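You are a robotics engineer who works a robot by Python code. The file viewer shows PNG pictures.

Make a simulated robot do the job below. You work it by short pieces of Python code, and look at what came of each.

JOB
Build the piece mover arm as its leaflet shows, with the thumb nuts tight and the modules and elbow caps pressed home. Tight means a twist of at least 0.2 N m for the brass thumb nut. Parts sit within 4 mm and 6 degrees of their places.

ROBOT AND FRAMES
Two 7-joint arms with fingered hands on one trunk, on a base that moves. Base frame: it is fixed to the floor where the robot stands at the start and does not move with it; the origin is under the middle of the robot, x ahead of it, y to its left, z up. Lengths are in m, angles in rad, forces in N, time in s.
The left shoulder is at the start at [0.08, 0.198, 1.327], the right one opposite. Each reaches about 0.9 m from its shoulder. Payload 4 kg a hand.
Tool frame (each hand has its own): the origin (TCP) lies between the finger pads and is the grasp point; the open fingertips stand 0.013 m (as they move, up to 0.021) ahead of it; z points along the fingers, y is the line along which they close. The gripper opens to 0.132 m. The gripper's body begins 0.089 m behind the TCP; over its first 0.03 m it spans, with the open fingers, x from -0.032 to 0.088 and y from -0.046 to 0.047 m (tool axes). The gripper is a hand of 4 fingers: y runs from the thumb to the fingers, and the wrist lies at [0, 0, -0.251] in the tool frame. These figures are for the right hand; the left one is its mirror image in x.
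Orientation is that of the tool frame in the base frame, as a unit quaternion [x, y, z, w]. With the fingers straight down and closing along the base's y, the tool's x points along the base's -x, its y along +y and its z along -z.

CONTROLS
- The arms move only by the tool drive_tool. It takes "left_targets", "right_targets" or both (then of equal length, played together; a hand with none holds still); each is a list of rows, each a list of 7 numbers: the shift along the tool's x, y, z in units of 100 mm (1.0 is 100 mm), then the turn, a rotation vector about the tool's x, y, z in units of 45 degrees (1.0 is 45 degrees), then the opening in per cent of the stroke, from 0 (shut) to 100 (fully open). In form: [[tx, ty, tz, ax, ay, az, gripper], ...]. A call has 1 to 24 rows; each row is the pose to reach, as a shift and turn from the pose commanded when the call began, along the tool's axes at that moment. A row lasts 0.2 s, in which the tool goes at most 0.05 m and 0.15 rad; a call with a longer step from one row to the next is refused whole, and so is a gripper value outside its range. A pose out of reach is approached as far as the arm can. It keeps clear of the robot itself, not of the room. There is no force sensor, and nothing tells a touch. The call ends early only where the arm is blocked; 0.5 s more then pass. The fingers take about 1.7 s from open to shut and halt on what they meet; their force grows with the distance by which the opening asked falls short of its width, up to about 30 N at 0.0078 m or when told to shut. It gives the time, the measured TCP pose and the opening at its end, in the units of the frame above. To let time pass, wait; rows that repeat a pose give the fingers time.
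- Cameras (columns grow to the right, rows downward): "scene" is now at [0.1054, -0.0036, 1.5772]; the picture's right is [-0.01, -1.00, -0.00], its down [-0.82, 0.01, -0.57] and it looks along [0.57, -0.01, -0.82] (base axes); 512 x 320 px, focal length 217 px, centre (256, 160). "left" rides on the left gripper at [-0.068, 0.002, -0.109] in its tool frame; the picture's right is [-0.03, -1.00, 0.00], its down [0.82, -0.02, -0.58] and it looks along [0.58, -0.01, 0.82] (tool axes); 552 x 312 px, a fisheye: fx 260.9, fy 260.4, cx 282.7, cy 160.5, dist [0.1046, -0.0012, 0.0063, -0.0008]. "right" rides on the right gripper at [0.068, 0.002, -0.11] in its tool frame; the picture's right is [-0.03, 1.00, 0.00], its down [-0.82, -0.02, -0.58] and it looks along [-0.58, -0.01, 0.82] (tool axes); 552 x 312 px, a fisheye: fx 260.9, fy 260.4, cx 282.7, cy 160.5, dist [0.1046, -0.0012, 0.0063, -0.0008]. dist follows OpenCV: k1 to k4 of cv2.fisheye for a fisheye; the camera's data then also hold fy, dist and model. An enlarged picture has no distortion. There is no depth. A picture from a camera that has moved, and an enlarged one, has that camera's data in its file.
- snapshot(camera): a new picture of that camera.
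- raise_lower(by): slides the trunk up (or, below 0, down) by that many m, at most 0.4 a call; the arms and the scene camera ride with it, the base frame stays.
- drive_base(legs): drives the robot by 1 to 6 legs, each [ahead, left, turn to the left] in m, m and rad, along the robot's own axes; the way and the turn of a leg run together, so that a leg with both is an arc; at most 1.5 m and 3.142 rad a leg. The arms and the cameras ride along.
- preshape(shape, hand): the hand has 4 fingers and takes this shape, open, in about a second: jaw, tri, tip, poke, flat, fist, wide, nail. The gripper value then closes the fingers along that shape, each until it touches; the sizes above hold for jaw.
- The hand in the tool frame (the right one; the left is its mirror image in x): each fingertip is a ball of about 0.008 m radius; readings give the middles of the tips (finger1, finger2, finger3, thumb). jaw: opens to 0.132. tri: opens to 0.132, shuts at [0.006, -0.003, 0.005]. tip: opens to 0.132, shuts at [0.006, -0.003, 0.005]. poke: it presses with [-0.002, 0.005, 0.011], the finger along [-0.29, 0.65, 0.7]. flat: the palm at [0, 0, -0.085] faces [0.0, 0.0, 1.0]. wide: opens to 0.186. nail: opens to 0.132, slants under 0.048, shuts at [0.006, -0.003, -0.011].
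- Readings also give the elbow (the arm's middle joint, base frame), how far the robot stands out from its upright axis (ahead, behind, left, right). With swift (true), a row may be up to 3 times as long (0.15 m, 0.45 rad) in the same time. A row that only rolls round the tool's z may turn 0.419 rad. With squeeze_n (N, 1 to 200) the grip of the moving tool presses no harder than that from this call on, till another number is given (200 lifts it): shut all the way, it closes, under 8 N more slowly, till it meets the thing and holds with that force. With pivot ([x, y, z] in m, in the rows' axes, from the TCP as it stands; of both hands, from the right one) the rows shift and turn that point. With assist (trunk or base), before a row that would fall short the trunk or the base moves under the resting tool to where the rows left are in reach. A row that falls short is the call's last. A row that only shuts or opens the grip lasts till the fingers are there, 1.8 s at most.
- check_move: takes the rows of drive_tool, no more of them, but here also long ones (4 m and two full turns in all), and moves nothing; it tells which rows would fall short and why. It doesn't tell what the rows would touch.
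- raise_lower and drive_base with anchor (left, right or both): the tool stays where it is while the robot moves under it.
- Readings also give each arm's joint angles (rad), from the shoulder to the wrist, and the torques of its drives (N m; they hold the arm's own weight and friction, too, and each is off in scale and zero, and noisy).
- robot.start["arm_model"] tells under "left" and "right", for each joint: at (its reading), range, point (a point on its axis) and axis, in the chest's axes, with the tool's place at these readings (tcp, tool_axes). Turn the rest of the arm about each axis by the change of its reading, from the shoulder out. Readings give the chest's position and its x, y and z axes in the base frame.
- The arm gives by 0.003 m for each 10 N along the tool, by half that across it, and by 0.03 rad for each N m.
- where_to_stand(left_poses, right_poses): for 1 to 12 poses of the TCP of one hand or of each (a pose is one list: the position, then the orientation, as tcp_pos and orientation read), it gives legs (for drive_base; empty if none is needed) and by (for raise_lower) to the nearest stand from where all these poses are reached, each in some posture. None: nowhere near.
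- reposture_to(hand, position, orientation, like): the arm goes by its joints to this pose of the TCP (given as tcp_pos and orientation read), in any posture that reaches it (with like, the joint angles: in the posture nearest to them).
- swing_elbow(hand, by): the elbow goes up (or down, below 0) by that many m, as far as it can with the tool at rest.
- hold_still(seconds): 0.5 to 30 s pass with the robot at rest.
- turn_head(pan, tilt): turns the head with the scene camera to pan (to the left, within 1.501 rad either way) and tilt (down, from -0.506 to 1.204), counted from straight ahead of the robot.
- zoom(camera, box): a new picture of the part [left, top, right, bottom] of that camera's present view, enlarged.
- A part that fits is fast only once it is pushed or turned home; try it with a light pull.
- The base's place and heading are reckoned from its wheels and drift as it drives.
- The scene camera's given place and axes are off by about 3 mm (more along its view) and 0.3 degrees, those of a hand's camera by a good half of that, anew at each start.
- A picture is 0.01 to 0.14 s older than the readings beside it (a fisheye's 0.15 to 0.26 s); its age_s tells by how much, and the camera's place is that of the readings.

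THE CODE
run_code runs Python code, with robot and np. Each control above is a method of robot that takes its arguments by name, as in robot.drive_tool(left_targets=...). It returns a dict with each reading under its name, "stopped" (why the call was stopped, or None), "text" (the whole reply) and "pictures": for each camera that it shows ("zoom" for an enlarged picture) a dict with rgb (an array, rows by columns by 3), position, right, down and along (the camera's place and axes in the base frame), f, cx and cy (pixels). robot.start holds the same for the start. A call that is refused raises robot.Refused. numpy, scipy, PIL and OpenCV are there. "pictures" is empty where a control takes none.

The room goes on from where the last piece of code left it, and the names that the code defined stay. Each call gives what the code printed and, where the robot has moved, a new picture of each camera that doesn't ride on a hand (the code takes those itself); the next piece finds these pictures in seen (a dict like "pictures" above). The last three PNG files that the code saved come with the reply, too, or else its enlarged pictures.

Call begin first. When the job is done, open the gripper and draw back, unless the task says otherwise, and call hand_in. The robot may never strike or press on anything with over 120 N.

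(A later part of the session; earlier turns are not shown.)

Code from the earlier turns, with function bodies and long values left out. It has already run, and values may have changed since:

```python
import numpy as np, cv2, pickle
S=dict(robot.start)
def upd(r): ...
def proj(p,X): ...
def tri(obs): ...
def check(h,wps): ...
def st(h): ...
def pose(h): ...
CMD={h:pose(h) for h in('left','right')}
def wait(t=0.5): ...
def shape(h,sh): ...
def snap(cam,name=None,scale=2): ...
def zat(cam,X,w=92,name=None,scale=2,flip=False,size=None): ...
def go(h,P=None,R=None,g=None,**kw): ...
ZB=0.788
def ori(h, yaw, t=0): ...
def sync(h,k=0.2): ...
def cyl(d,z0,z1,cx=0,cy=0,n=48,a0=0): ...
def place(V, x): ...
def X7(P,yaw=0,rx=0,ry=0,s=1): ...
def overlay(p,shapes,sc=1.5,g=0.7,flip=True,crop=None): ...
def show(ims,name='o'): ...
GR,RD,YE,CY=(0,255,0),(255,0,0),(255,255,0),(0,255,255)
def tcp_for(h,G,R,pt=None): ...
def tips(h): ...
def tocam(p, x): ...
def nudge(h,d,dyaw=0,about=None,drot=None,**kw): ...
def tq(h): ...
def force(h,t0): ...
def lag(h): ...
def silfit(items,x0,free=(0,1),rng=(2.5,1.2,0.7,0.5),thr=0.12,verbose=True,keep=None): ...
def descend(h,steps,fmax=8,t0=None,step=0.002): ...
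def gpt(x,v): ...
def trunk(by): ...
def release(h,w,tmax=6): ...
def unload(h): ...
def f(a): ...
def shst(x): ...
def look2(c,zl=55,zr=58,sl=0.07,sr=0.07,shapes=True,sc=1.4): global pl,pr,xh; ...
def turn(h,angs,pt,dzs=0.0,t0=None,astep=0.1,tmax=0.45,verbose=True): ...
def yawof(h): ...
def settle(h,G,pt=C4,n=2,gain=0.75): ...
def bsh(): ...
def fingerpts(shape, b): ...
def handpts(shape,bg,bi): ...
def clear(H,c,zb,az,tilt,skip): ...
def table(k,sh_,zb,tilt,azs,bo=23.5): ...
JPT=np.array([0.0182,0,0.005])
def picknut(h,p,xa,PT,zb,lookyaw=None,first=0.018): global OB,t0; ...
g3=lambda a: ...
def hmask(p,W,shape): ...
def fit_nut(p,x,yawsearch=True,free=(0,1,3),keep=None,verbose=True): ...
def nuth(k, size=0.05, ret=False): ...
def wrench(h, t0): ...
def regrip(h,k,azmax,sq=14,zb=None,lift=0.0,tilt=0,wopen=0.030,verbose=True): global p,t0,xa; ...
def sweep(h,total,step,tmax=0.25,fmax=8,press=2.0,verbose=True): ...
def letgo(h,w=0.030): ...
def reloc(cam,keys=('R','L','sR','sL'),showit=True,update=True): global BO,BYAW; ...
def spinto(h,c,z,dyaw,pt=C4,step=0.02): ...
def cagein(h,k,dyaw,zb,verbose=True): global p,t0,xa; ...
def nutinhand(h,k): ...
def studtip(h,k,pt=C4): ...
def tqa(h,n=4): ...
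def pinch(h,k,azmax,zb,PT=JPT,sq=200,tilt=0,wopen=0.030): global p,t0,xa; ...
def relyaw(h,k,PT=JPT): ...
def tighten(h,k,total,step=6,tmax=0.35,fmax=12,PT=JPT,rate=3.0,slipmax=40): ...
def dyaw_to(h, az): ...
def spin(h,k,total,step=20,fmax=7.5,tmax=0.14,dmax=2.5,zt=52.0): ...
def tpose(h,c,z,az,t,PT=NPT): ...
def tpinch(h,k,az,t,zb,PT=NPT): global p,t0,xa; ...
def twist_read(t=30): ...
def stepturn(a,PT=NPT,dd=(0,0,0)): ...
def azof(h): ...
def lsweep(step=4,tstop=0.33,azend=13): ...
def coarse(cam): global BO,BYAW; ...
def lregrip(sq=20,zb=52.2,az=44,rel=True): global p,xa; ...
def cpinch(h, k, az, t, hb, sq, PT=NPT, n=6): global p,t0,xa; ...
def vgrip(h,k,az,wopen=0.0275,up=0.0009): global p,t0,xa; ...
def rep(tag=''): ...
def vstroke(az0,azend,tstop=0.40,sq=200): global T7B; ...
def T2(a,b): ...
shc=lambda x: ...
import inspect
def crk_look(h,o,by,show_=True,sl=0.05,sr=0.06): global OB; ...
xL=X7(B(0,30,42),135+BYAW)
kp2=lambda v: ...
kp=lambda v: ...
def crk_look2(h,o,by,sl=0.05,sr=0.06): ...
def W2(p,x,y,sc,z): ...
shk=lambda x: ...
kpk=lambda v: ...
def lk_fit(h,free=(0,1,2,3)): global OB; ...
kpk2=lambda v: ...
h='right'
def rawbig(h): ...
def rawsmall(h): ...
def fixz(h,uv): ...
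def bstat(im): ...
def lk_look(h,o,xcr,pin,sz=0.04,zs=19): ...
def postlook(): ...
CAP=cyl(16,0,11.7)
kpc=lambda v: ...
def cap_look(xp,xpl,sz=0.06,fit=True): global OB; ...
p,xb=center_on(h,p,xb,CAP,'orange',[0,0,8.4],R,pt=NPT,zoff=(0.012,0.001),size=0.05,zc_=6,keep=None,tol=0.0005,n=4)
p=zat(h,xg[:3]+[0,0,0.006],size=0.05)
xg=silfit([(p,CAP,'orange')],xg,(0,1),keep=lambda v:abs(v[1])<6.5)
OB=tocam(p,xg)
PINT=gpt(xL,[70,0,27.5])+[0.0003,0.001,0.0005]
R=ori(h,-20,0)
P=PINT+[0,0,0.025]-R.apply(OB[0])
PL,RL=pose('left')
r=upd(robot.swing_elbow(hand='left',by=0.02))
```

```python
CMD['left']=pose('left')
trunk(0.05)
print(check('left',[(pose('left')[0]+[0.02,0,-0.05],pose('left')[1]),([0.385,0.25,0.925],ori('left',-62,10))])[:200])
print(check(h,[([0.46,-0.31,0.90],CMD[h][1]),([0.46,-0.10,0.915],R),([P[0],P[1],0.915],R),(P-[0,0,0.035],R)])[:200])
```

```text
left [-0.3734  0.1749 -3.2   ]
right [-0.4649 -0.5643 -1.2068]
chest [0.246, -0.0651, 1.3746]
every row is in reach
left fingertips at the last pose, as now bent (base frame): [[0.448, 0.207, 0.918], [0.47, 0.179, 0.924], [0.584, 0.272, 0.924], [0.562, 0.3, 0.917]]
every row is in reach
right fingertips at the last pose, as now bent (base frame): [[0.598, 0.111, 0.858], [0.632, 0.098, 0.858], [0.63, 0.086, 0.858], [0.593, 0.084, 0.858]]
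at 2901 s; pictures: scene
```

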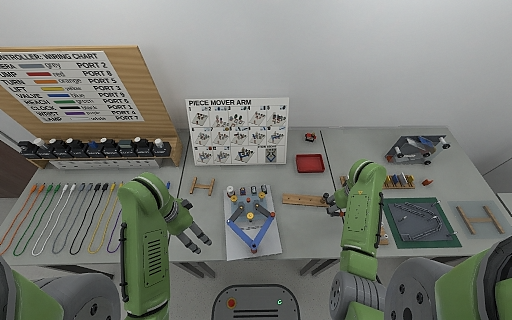

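```python
go('left',pose('left')[0]+[0.02,0,-0.05],step=0.02); go('left',[0.385,0.25,0.925],ori('left',-62,10),step=0.02); st('left')
go(h,[0.46,-0.31,0.90],step=0.012); go(h,[0.46,-0.10,0.915],R,step=0.02); go(h,[P[0],P[1],0.915],R,step=0.02); wait(); sync(h,0.4)
go(h,P+[0,0,0.004],R,step=0.008); wait(0.6); sync(h,0.3); st(h); print(tips(h))
xp=X7(PINT)
p,q,xg,xl=cap_look(xp,xp,0.07)
```

```text
STOPPED: stopped in row 2 (left hand): the arm was blocked (arm near the robot's body); the commanded pose is now the measured one
left t=2903.3 [0.399  0.1935 0.9211] z [ 0.0824 -0.1119 -0.9903] yaw 125.9 w 0.1317 q [ 0.091 -0.696  0.798  1.894  2.297  2.484 -0.389]
right t=2912.4 [0.4534 0.0889 0.8829] z [ 0.0019 -0.0005 -1.    ] yaw -19.9 w 0.0051 q [-0.74  -0.058  0.668  1.229  2.283  2.327  1.799]
[[18.0, 13.4, -11.3], [-17.5, 5.9, -11.3], [-18.5, -6.0, -10.7], [18.8, -12.8, -10.8]]
fit [436.6  93.9 886. ] ang [-20.3   0.1  -0.1] s 1.000 d [ 0.4 -0.1  0. ] n 28/28 med 0.06
fit [435.3  93.7 886. ] ang [-20.3   0.1  -0.1] s 1.000 d [-1.3 -0.1  0. ] n 47/74 med 0.09
cap-pin own [ 0.6  0.2 28. ] left [-0.7  0.  28. ]
at 2912 s; pictures: scene, o.png
```

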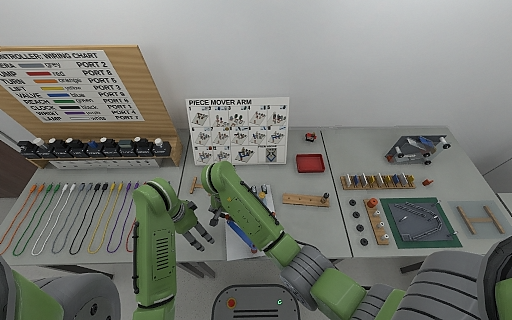

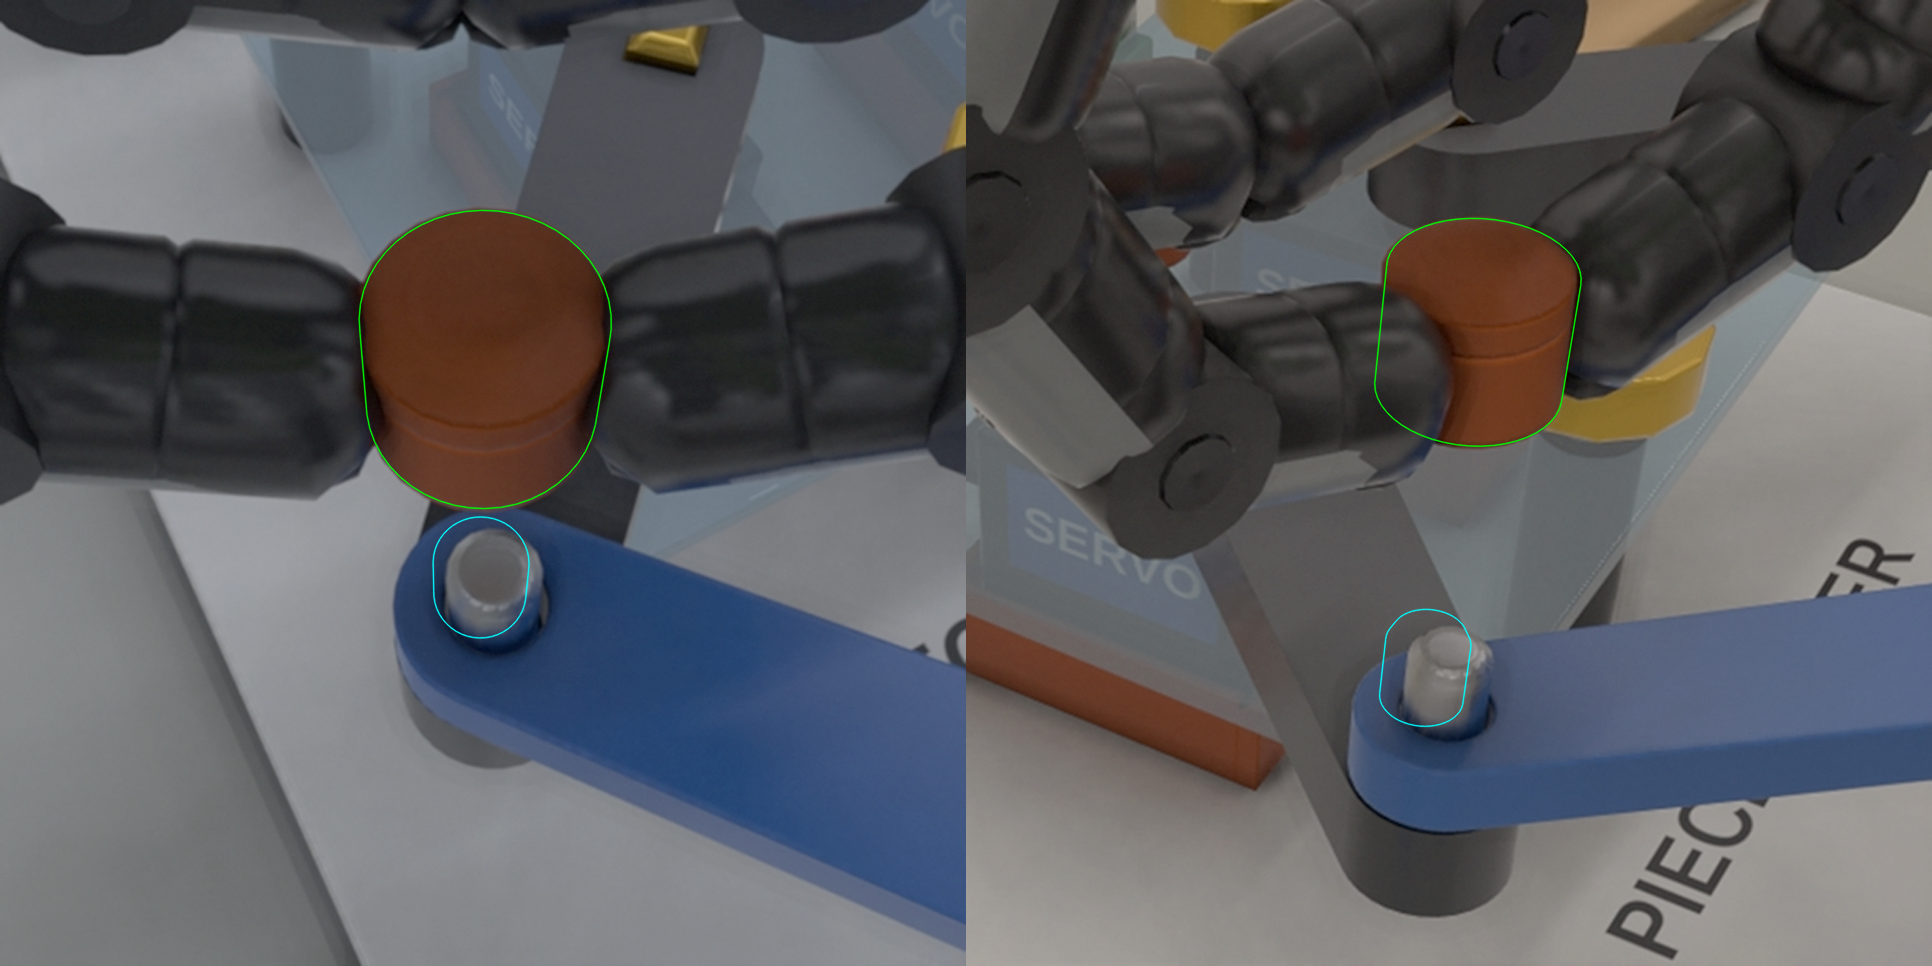

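```python
s=robot.zoom(camera='scene',box=[160,170,290,251]); a=snap('left')
show(np.vstack([cv2.resize(np.asarray(s['pictures']['zoom']['rgb']),(1104,690)),overlay(a,[],2)]),'o')
print(S['left_elbow'],S['chest position'],S['chest axes'])
PL,RL=pose('left')
for d in ([0,0.04,0],[0.02,0.04,0],[0.04,0.04,0],[0,0.04,0.02],[-0.02,0.04,0]):
    print(d,check('left',[(PL+d,RL)])[:120])
```

```text
[0.2331, 0.1273, 1.0809] [0.2452, -0.0634, 1.3729] [[0.9815, 0.1915, -0.0012], [-0.1915, 0.9815, -0.0008], [0.001, 0.001, 1.0]]
[0, 0.04, 0] every row is in reach
left fingertips at the last pose, as now bent (base frame): [[0.47, 0.184, 0.914], [0.496, 0.16, 0
[0.02, 0.04, 0] every row is in reach
left fingertips at the last pose, as now bent (base frame): [[0.489, 0.188, 0.914], [0.515, 0.164,
[0.04, 0.04, 0] every row is in reach
left fingertips at the last pose, as now bent (base frame): [[0.509, 0.192, 0.914], [0.535, 0.167,
[0, 0.04, 0.02] every row is in reach
left fingertips at the last pose, as now bent (base frame): [[0.47, 0.184, 0.934], [0.496, 0.16, 0
[-0.02, 0.04, 0] every row is in reach
left fingertips at the last pose, as now bent (base frame): [[0.45, 0.18, 0.914], [0.476, 0.156, 0
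at 2912 s; pictures: scene, o.png
```

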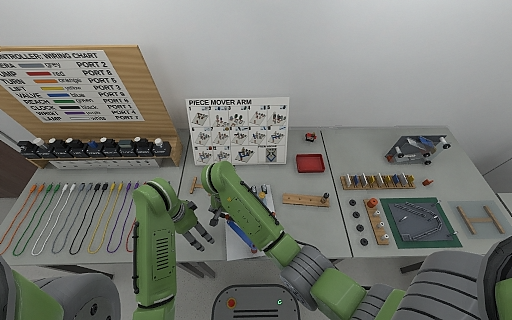

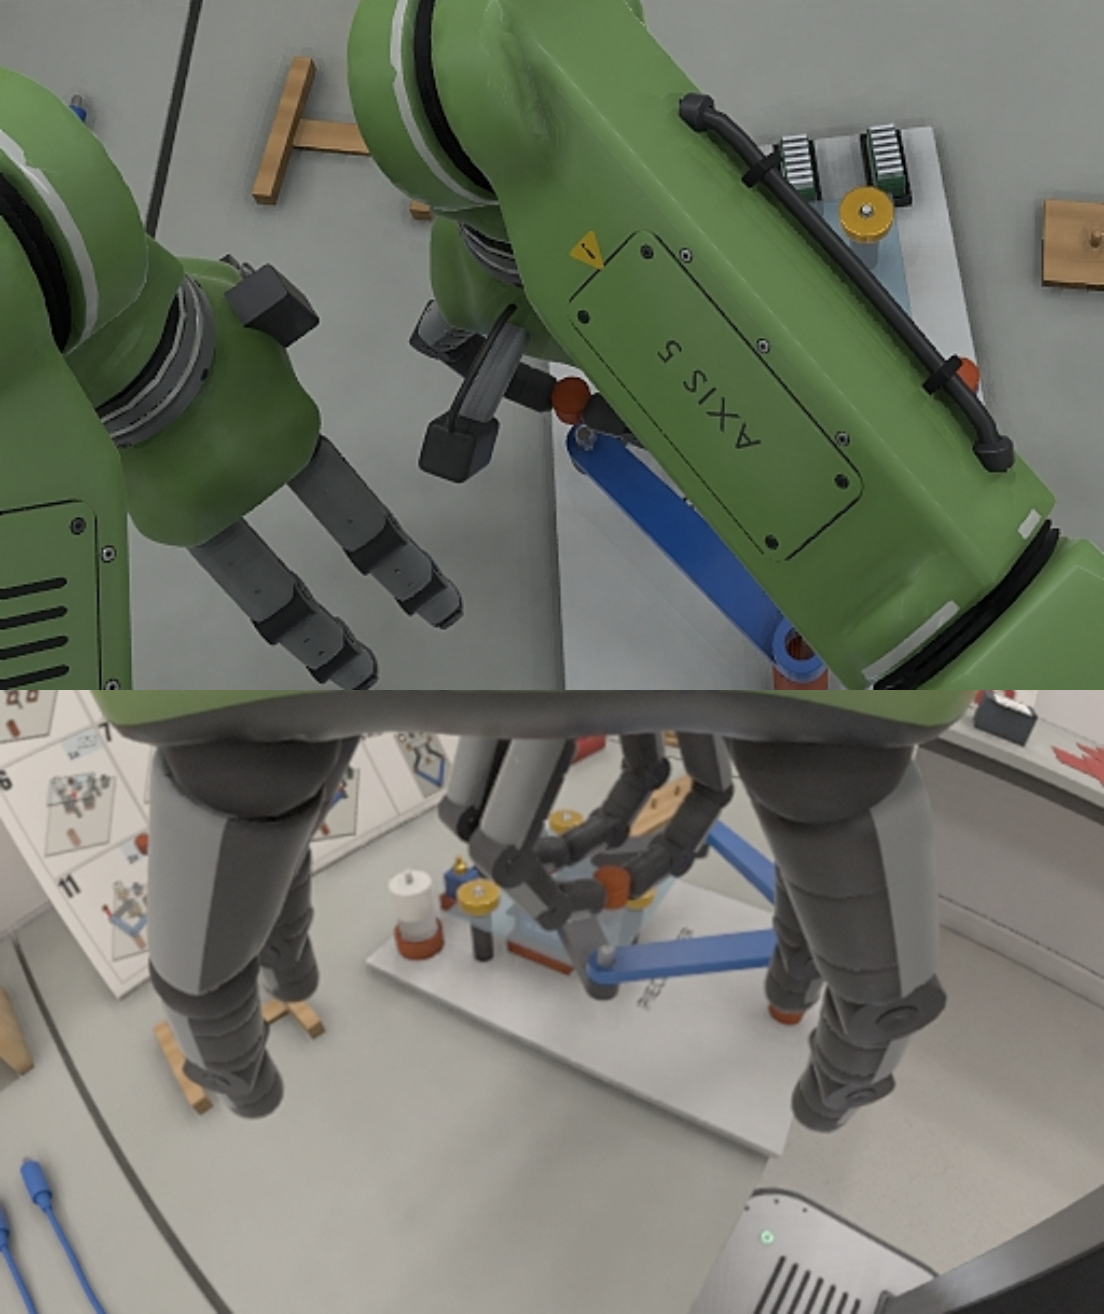

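```python
go('left',PL+[0.005,0.03,0],RL,step=0.006); wait(0.6); st('left')
p,q,xg,xl=cap_look(xp,xp,0.07)
```

```text
left t=2915.6 [0.4049 0.2237 0.9214] z [ 0.0829 -0.1146 -0.9899] yaw 125.8 w 0.1317 q [ 0.209 -0.658  0.798  1.866  2.269  2.534 -0.543]
fit [436.6  93.7 886.2] ang [-20.3   0.1   0. ] s 1.000 d [-0. -0.  0.] n 28/28 med 0.04
fit [435.4  92.9 886.2] ang [-20.3   0.1   0. ] s 1.000 d [-1.1 -0.8  0. ] n 36/76 med 0.07
cap-pin own [ 0.5  0.  28.2] left [-0.6 -0.8 28.2]
at 2916 s; pictures: scene, o.png
```

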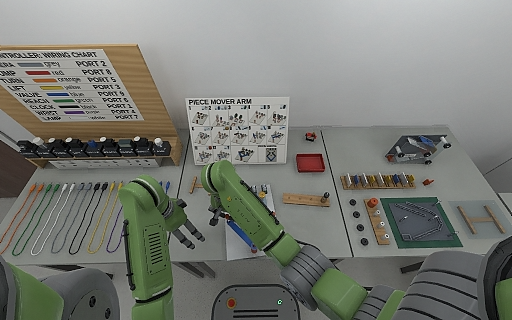

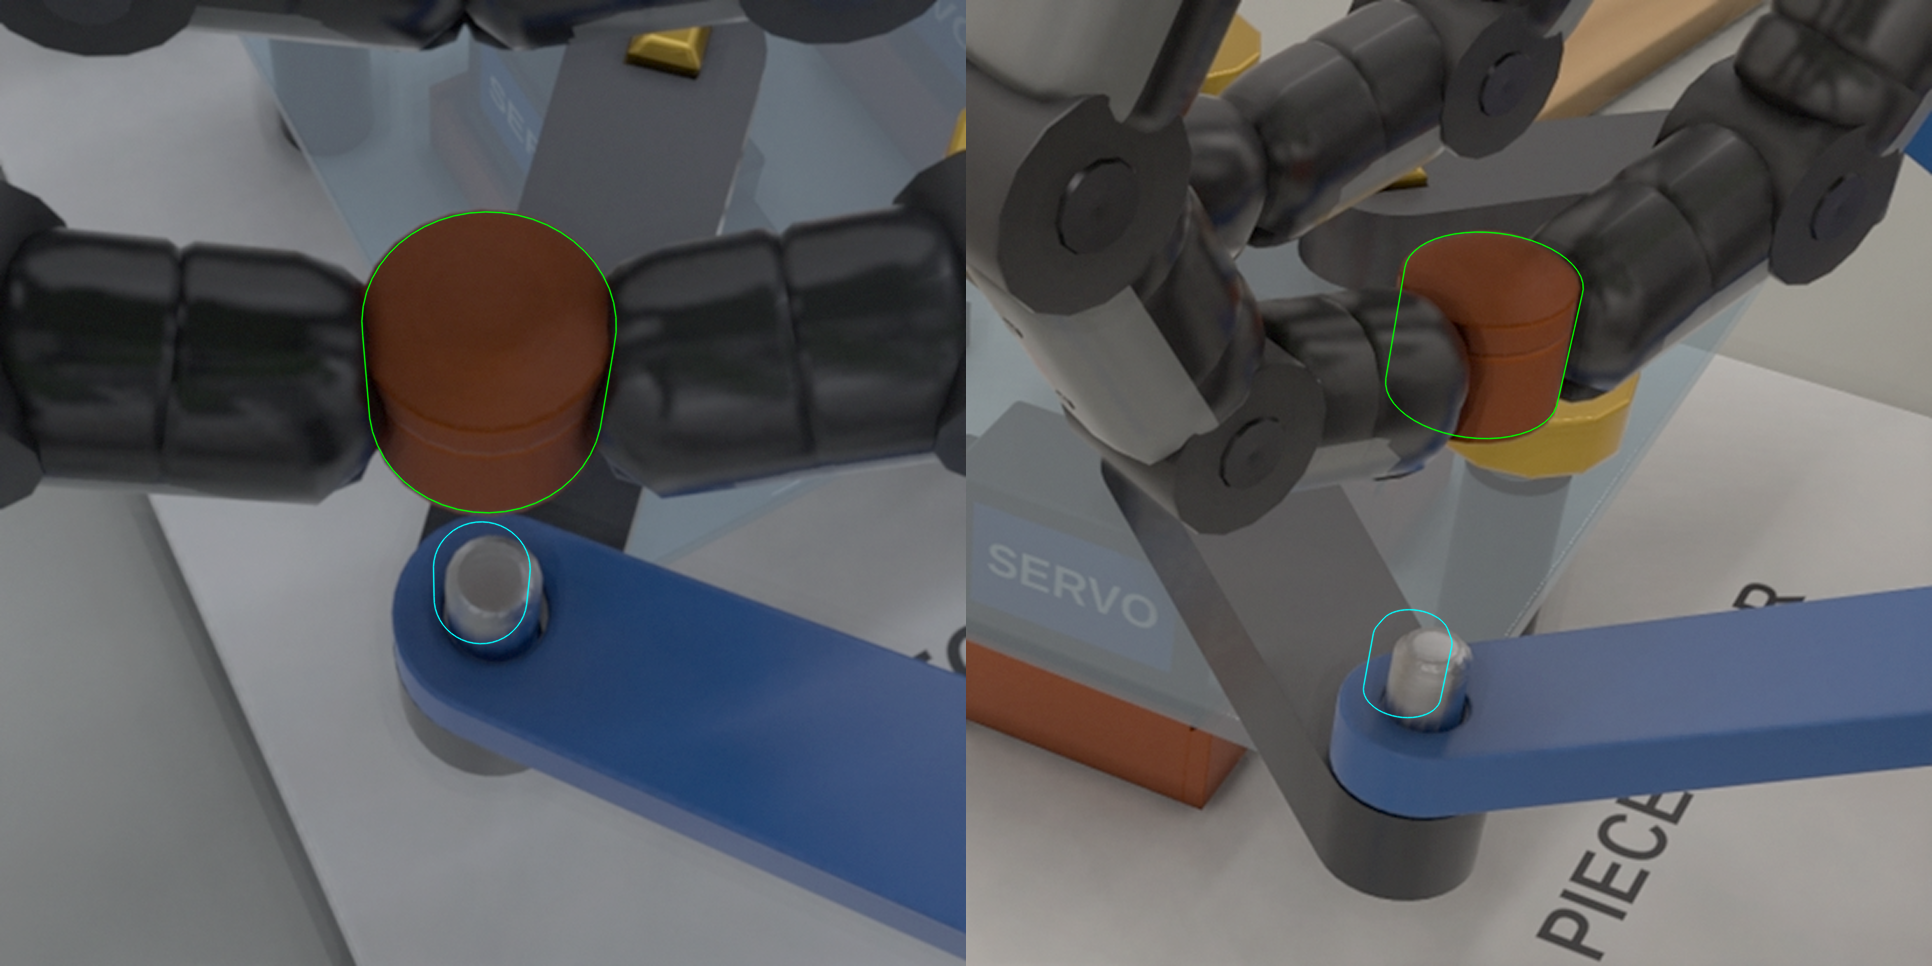

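```python
def pin_tri(p,q,xp,xpl,dp,dq,xg,xl,sc=1.75):
    up=proj(p,xp[:3])-np.array(dp)/sc; uq=proj(q,xpl[:3])-np.array(dq)/sc
    q2=dict(q); q2['position']=np.array(q['position'])+(xg[:3]-xl[:3])
    X,res=tri([(p,*up),(q2,*uq)]); print('pin',(X*1000).round(1),res); return X7(X),X7(X-(xg[:3]-xl[:3]))
xp,xpl=pin_tri(p,q,xp,xp,(12,14),(20,19),xg,xl)
d=xp[:3]+[0,0,0.0045]-xg[:3]; print(d*1000)
nudge(h,d,step=0.005); wait(0.6); t0=tq(h)
p,q,xg,xl=cap_look(xp,xpl,0.05)
```

```text
pin [435.4  92.8 855.3] [0.07, 0.07]
[ -1.1399  -0.9243 -26.4034]
fit [435.1  93.  860.4] ang [-20.2   0.1   0. ] s 1.000 d [ 0.1 -0.1  0. ] n 28/28 med 0.10
fit [433.9  91.7 860.4] ang [-20.2   0.1   0. ] s 1.000 d [-1.3 -1.3  0. ] n 46/73 med 0.07
cap-pin own [-0.3  0.2  5.1] left [-0.4 -0.2  5.1]
at 2918 s; pictures: scene, o.png
```

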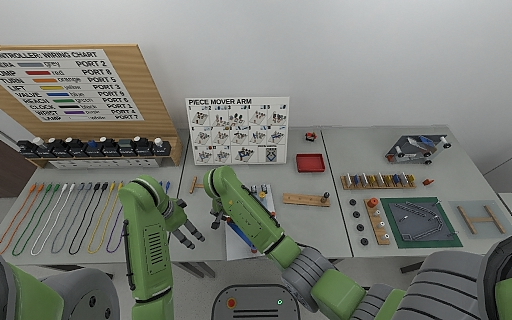

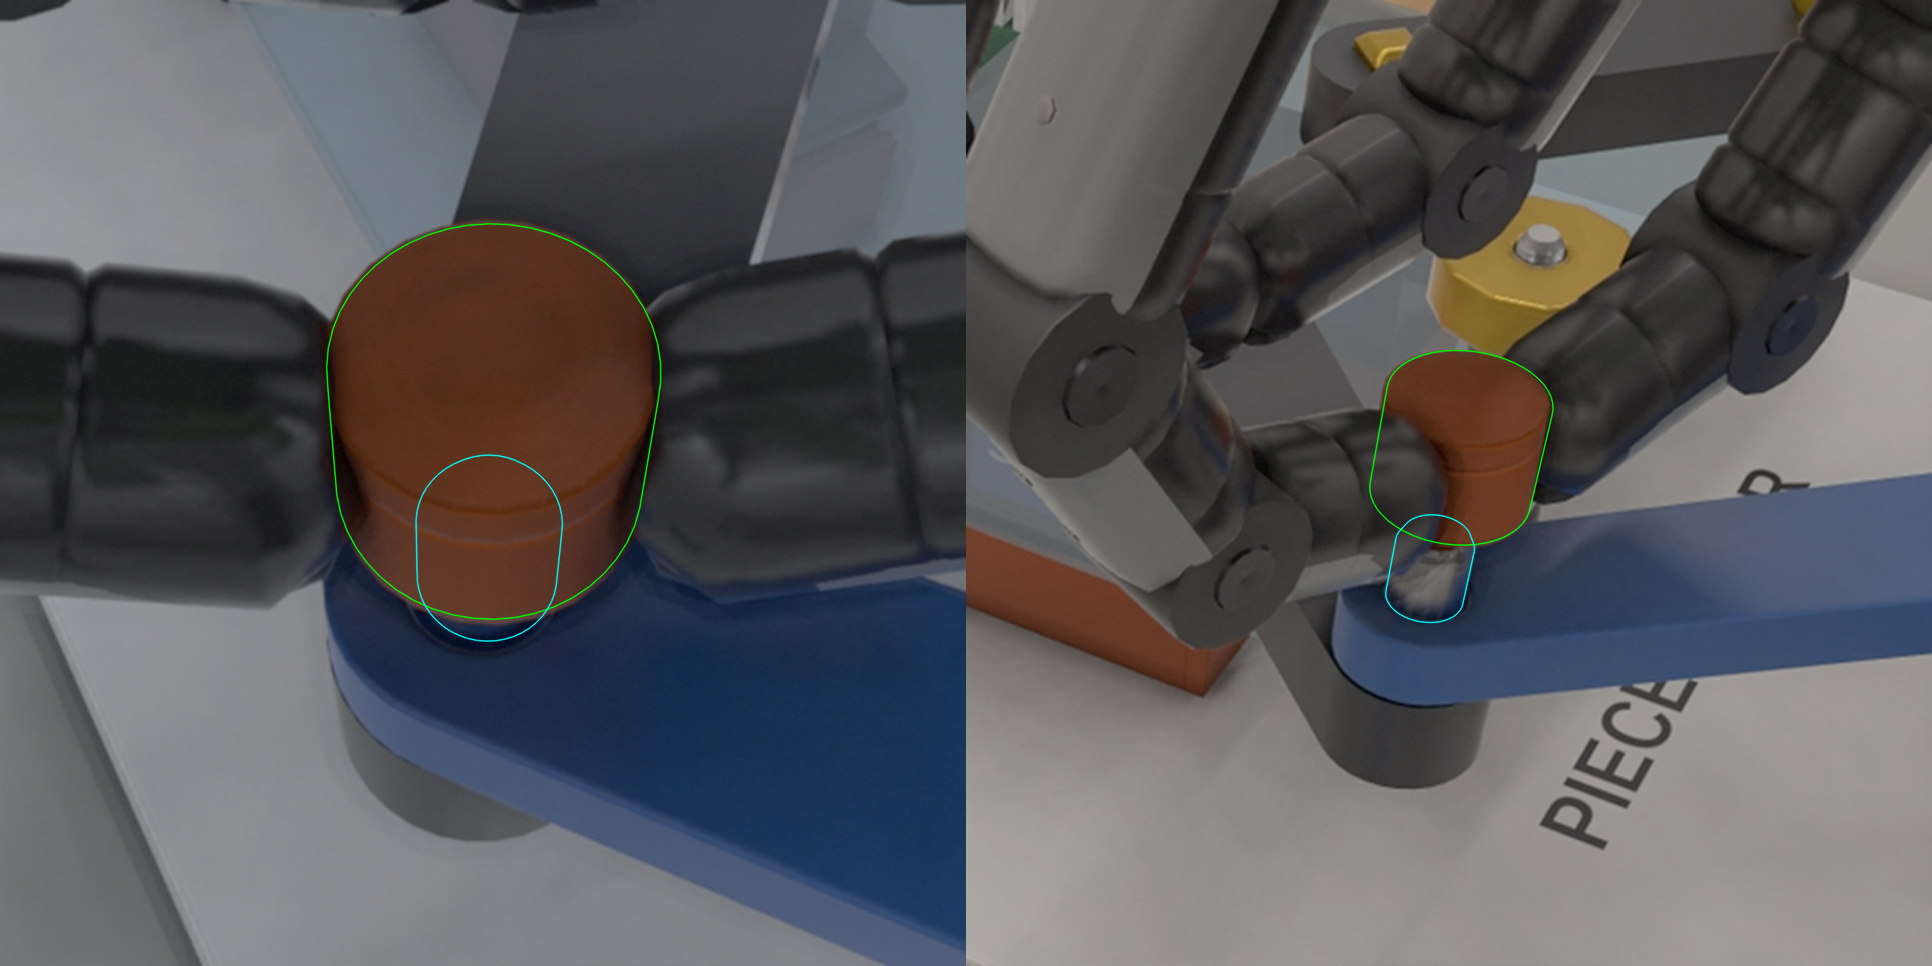

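```python
nudge(h,[0.0004,0.0001,-0.003],step=0.002); wait(0.6); print(force(h,t0))
descend(h,[-0.0015]*5,fmax=1.5,t0=t0)
p,q,xg,xl=cap_look(xp,xpl,0.05); print(tips(h))
```

```text
[0.031  0.0651 0.2524]
z 64.7 lag [-0.2 -0.7 -0.3] F [-0.   0.1  0.1]
z 62.7 lag [-0.3  0.5 -0.8] F [-0.  -0.2 -0.2]
z 62.3 lag [-1.4  0.2  0.3] F [ 0.   0.1 -0.1]
z 60.3 lag [-1.3 -0.7 -0.2] F [-0.2  0.2 -0. ]
z 58.5 lag [-0.8  0.6 -0.5] F [-0.  -0.2 -0.7]
fit [436.4  92.  849.5] ang [-20.2   0.    0. ] s 1.000 d [ 0.8 -0.7  0. ] n 14/28 med 0.03
fit [434.2  90.  849.5] ang [-20.2   0.    0. ] s 1.000 d [-2.3 -2.   0. ] n 43/72 med 0.04
cap-pin own [ 1.  -0.8 -5.9] left [-0.1 -2.  -5.9]
[[17.9, 8.6, -11.6], [-18.3, 3.8, -11.3], [-17.8, -4.4, -10.7], [17.7, -10.1, -10.9]]
at 2924 s; pictures: scene, o.png
```

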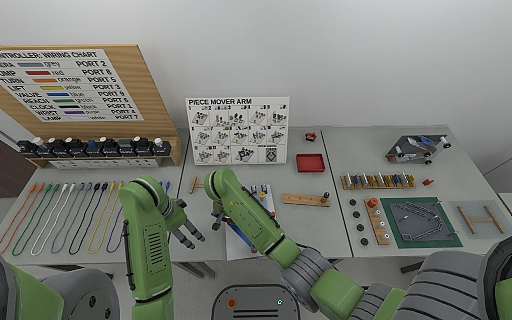

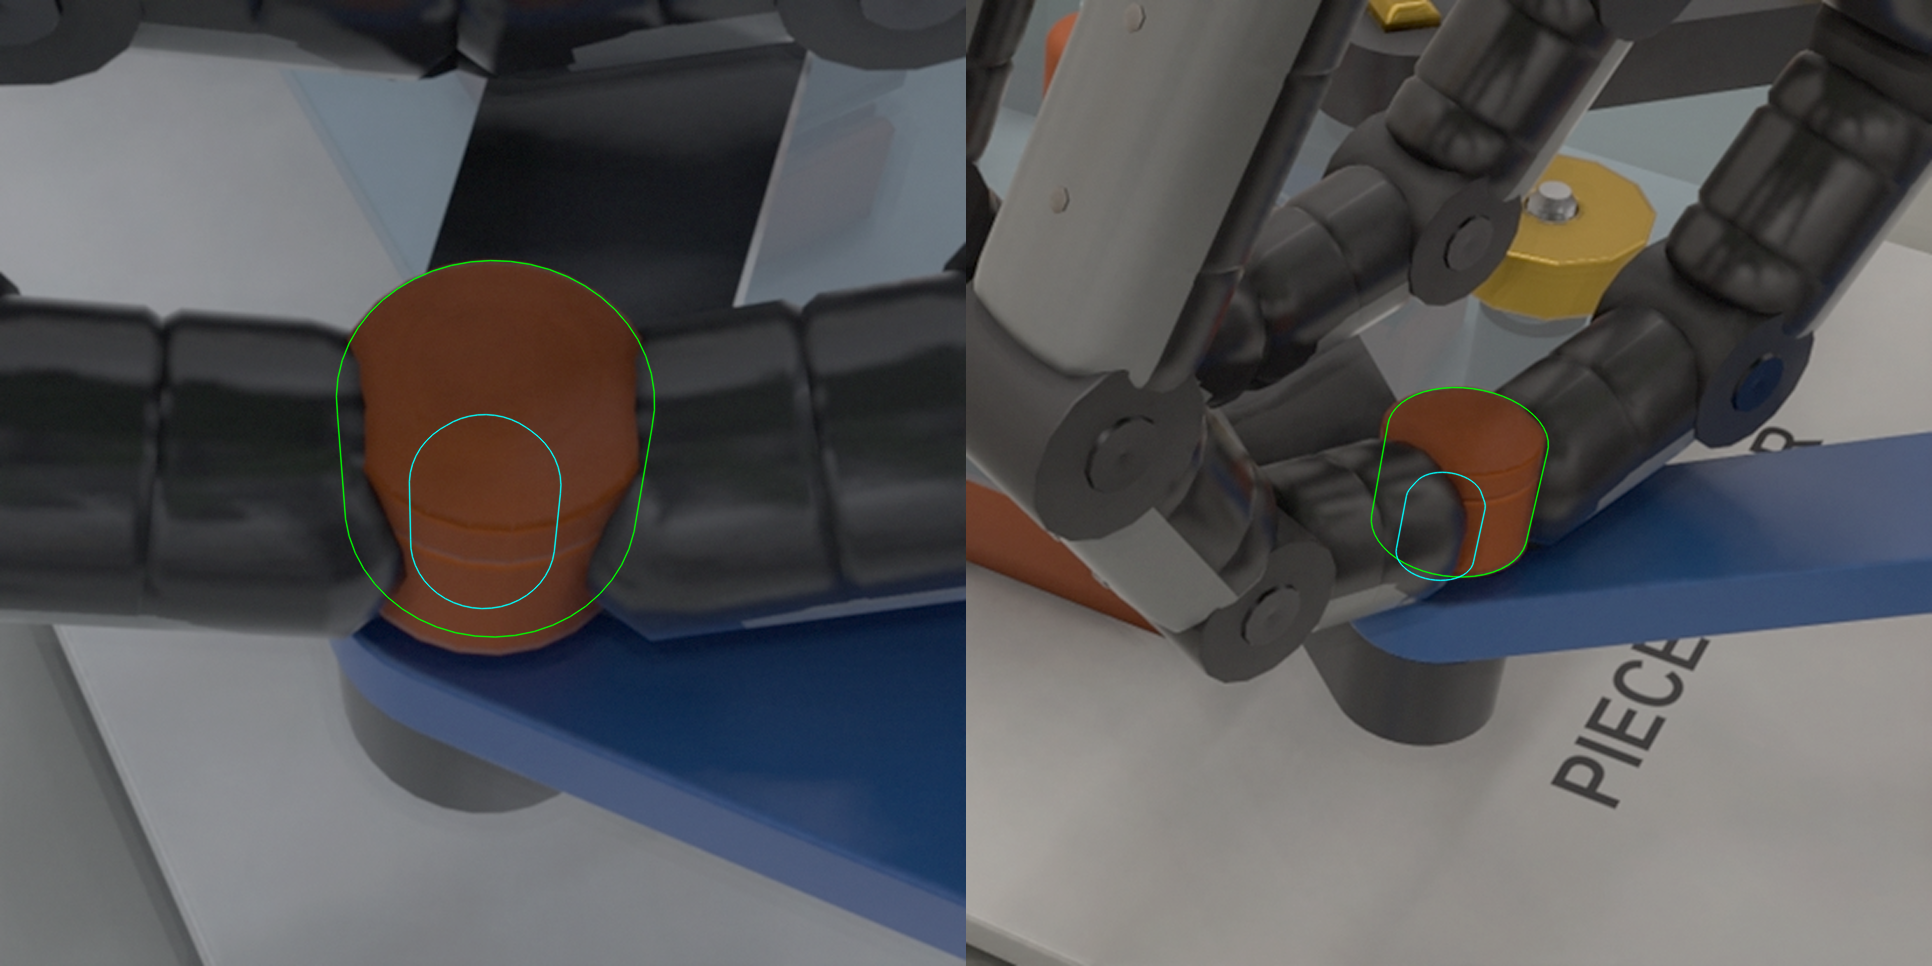

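```python
release(h,0.026)
nudge(h,[0,0,0.012],step=0.004); nudge(h,[0,0,0.02],step=0.01); wait(0.6)
xcL=X7(xp[:3]-[0,0,0.007]); xcLl=X7(xpl[:3]-[0,0,0.007])
q=zat('left',xpl[:3]-[0,0,0.005],size=0.05); p=zat(h,xp[:3],size=0.05)
y=silfit([(q,CAP,'orange')],xcLl,(0,2),rng=(3,1.5,0.8,0.5)); xcL=silfit([(p,CAP,'orange')],xcL,(0,1))
capL0=q
show([overlay(p,[(place(CAP,xcL),GR)],1.75),overlay(q,[],1.75)],'o')
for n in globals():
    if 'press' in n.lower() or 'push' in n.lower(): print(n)
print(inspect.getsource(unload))
```

```text
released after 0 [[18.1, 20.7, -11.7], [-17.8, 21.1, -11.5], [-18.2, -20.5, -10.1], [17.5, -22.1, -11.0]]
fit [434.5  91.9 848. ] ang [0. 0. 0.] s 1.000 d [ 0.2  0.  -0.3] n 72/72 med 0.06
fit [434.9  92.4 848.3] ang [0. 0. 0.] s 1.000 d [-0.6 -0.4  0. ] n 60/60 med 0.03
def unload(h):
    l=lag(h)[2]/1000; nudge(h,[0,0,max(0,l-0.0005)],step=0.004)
at 2929 s; pictures: scene, o.png
```

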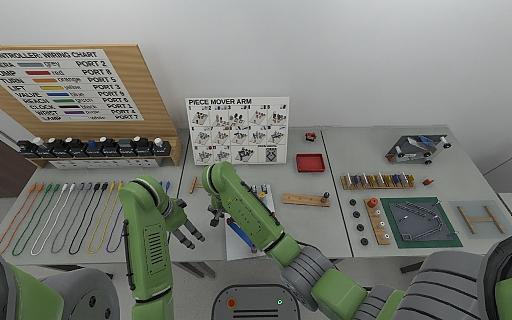

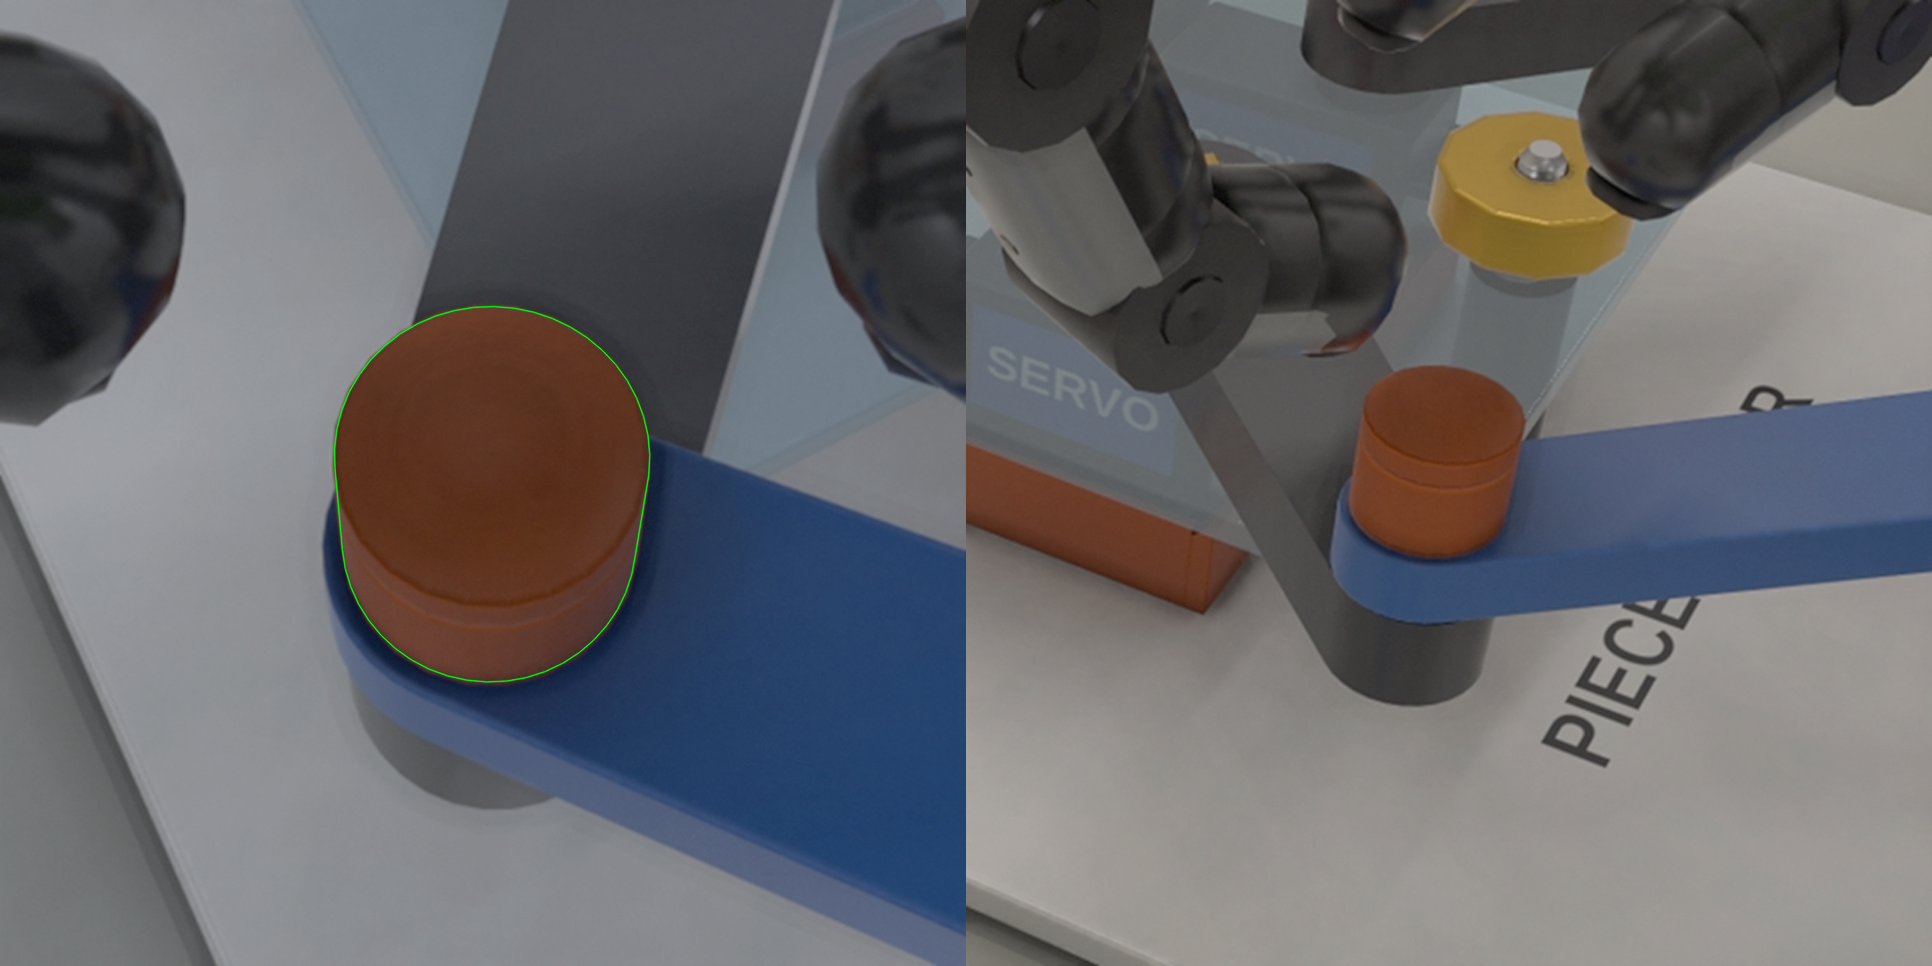

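```python
go(h,[CMD[h][0][0],CMD[h][0][1],0.91],step=0.012)
shape(h,'jaw'); go(h,g=0,squeeze_n=30); wait(2.0); print(tips(h))
TOPL=xcL[:3]+[0,0,0.0117]
go(h,tcp_for(h,TOPL+[0,0,0.0096+0.012],R,JPT),R,step=0.008); wait(0.6)
p=zat(h,xcL[:3]+[0,0,0.012],size=0.06); y=silfit([(p,CAP,'orange')],xcL,(0,1),keep=lambda v:v[2]<9)
e=tcp_for(h,y[:3]+[0,0,0.0117+0.0096+0.003],R,JPT)-p['P']; print(e*1000)
nudge(h,e,step=0.004); wait(0.6); t0=tq(h)
q=zat('left',xpl[:3]-[0,0,0.005],size=0.05); p=zat(h,xcL[:3]+[0,0,0.012],size=0.05)
show([overlay(p,[(place(CAP,y),GR)],1.75),overlay(q,[],1.75)],'o')
```

```text
[[17.9, 4.0, 4.6], [-18.2, 4.4, 5.4], [-18.2, -3.8, 4.4], [18.1, -5.7, 4.3]]
fit [435.4  93.1 848.3] ang [0. 0. 0.] s 1.000 d [0.5 0.7 0. ] n 30/30 med 0.03
[ 1.1061  0.9087 -8.9411]
at 2942 s; pictures: scene, o.png
```

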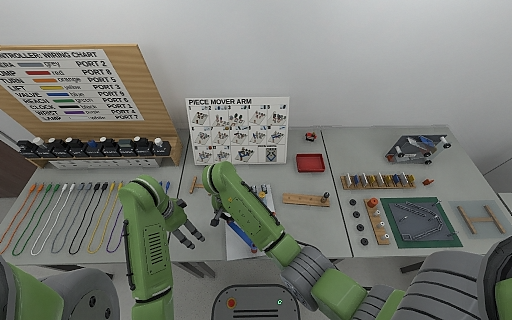

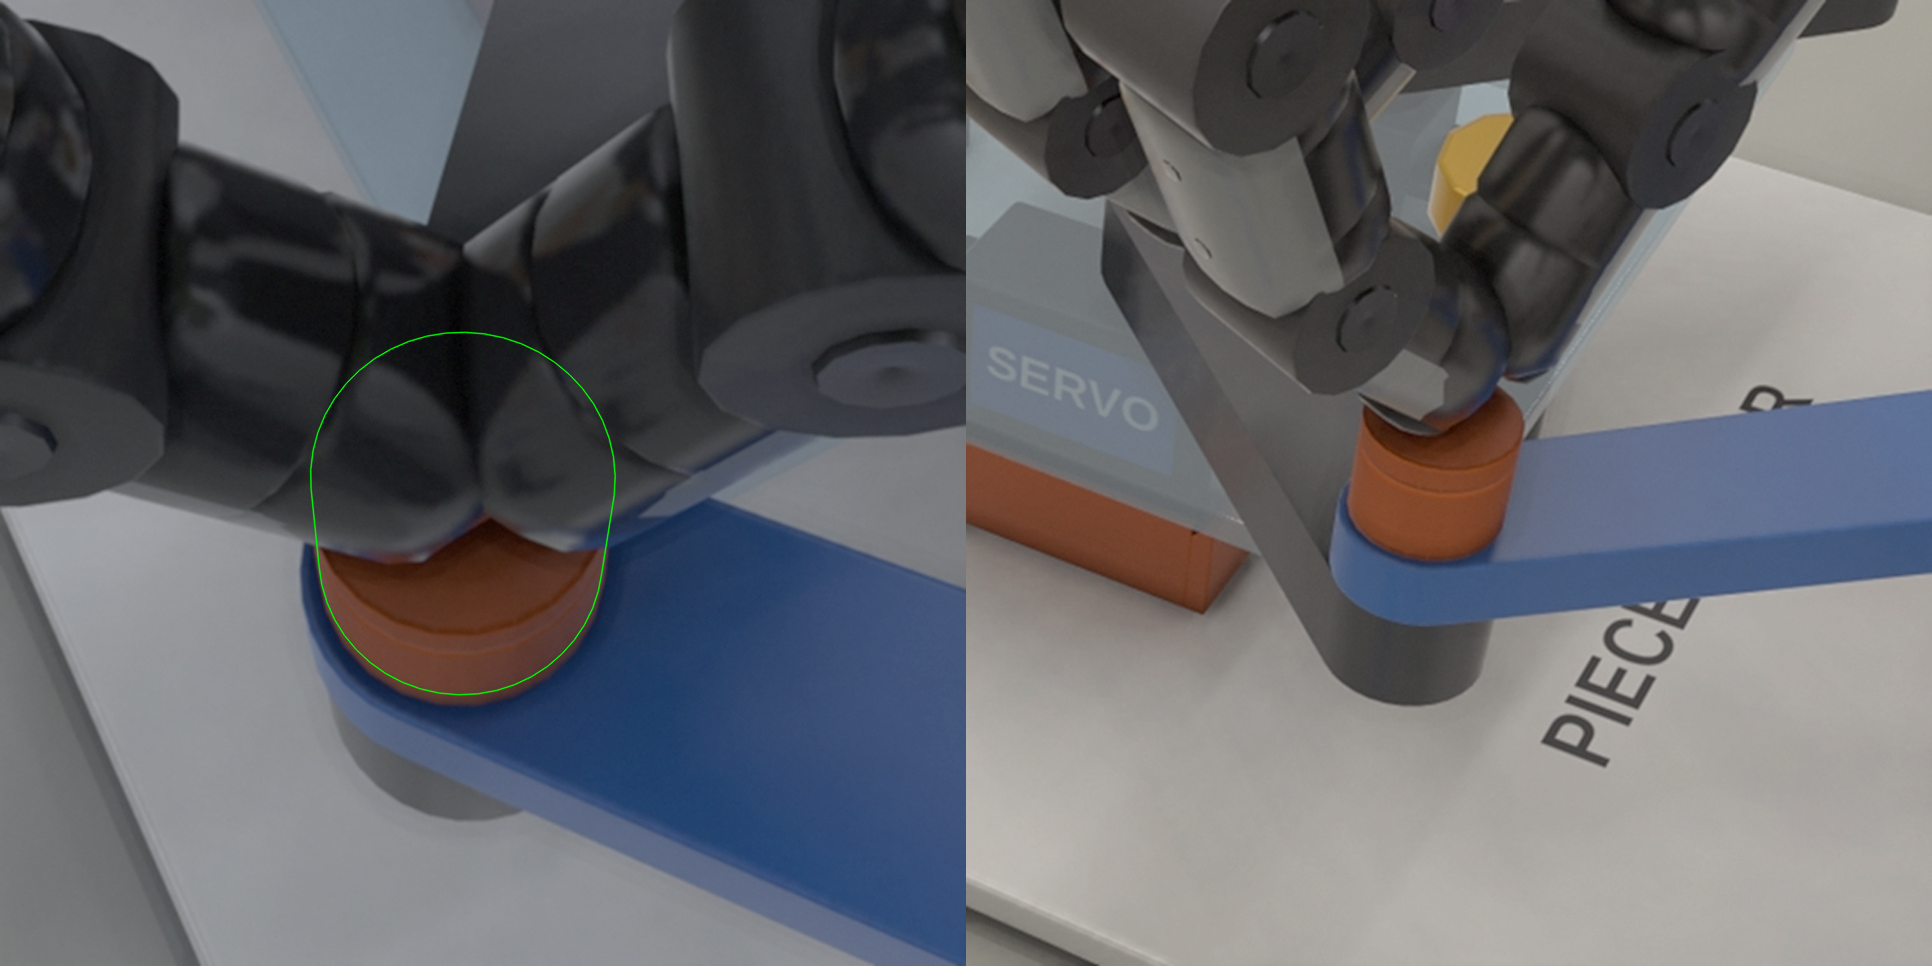

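```python
def side(X,size=0.05,crop=(150,480,150,450)):
    q=zat('left',X,size=size); im=overlay(q,[],1.0); return im[crop[0]:crop[1],crop[2]:crop[3]]
def press_series(X,steps,fmax):
    ims=[side(X)]
    for dz in steps:
        nudge(h,[0,0,dz],step=0.002); wait(); F=force(h,t0)
        print('z %.1f'%((pose(h)[0][2]-ZB)*1000),'lag',lag(h).round(1),'F',F.round(1),'tips',tips(h)[0],tips(h)[3]); ims.append(side(X))
        if F[2]<-fmax: break
    ims=[ims[0]]+ims[1:][-3:]
    out=cv2.resize(np.hstack(ims),None,fx=1.6,fy=1.6,interpolation=cv2.INTER_CUBIC)
    show(out,'o'); return ims
XV=xpl[:3]-[0,0,0.005]
ims=press_series(XV,[-0.002]+[-0.001]*8,6)
```

```text
z 89.3 lag [-1.3  1.1  1.6] F [ 0.5 -1.9 -2.9] tips [17.9, 4.0, 4.6] [18.1, -5.7, 4.3]
z 89.2 lag [-1.3  1.1  2.5] F [ 0.5 -2.5 -3.8] tips [17.9, 4.0, 4.6] [18.1, -5.7, 4.3]
z 88.9 lag [-1.2  1.4  3.2] F [ 0.5 -3.1 -5. ] tips [17.9, 4.0, 4.6] [18.1, -5.7, 4.3]
z 88.8 lag [-1.2  1.6  4.1] F [ 0.5 -2.8 -5.3] tips [17.9, 4.0, 4.6] [18.1, -5.7, 4.3]
z 88.4 lag [-1.6  2.4  4.7] F [ 0.6 -2.  -8.3] tips [18.5, 2.9, 4.0] [18.1, -5.7, 4.3]
at 2947 s; pictures: scene, o.png
```

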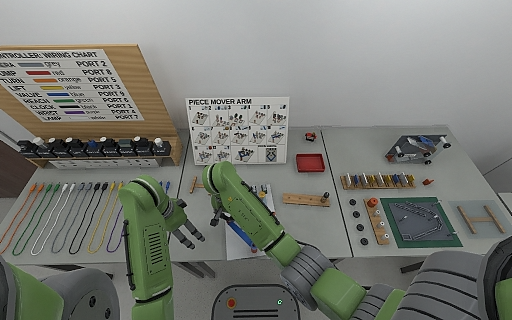

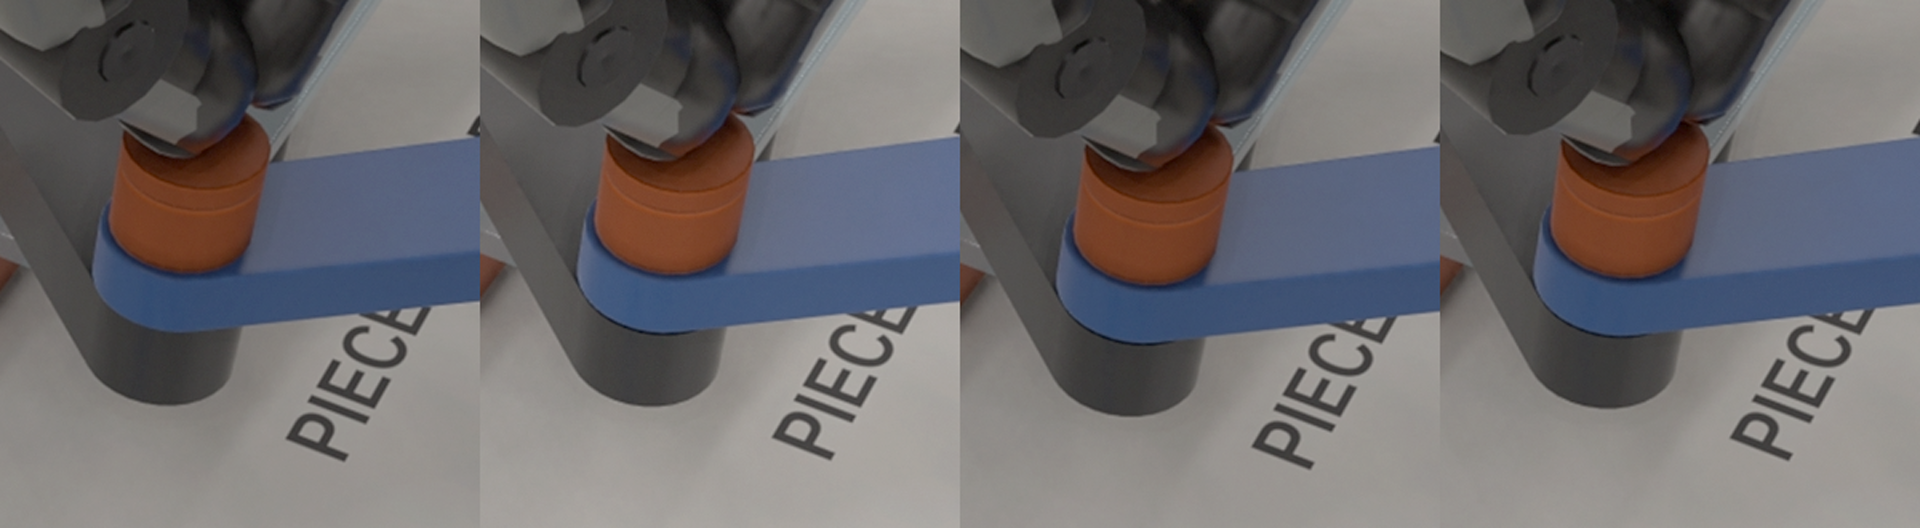

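```python
ims=press_series(XV,[-0.0015]*8,19)
```

```text
z 88.4 lag [-1.5  2.3  6.2] F [ 0.7 -3.3 -8.6] tips [18.5, 2.9, 4.0] [18.1, -5.7, 4.3]
z 88.2 lag [-1.5  2.7  7.5] F [ 0.8 -2.1 -9.8] tips [18.5, 2.9, 4.0] [18.1, -5.7, 4.3]
z 88.1 lag [-1.5  2.7  8.9] F [  1.4  -2.1 -13.6] tips [18.5, 2.9, 4.0] [18.1, -5.7, 4.3]
z 88.0 lag [-1.4  2.9 10.3] F [  1.9  -1.5 -16.8] tips [18.5, 2.9, 4.0] [18.1, -5.7, 4.3]
z 88.4 lag [-1.1  2.2 12.2] F [  2.1  -1.4 -18.2] tips [18.5, 2.9, 4.0] [17.7, -6.4, 4.4]
z 88.4 lag [-1.1  2.3 13.7] F [  2.5  -1.  -19.7] tips [18.5, 2.9, 4.0] [17.7, -6.4, 4.4]
at 2952 s; pictures: scene, o.png
```

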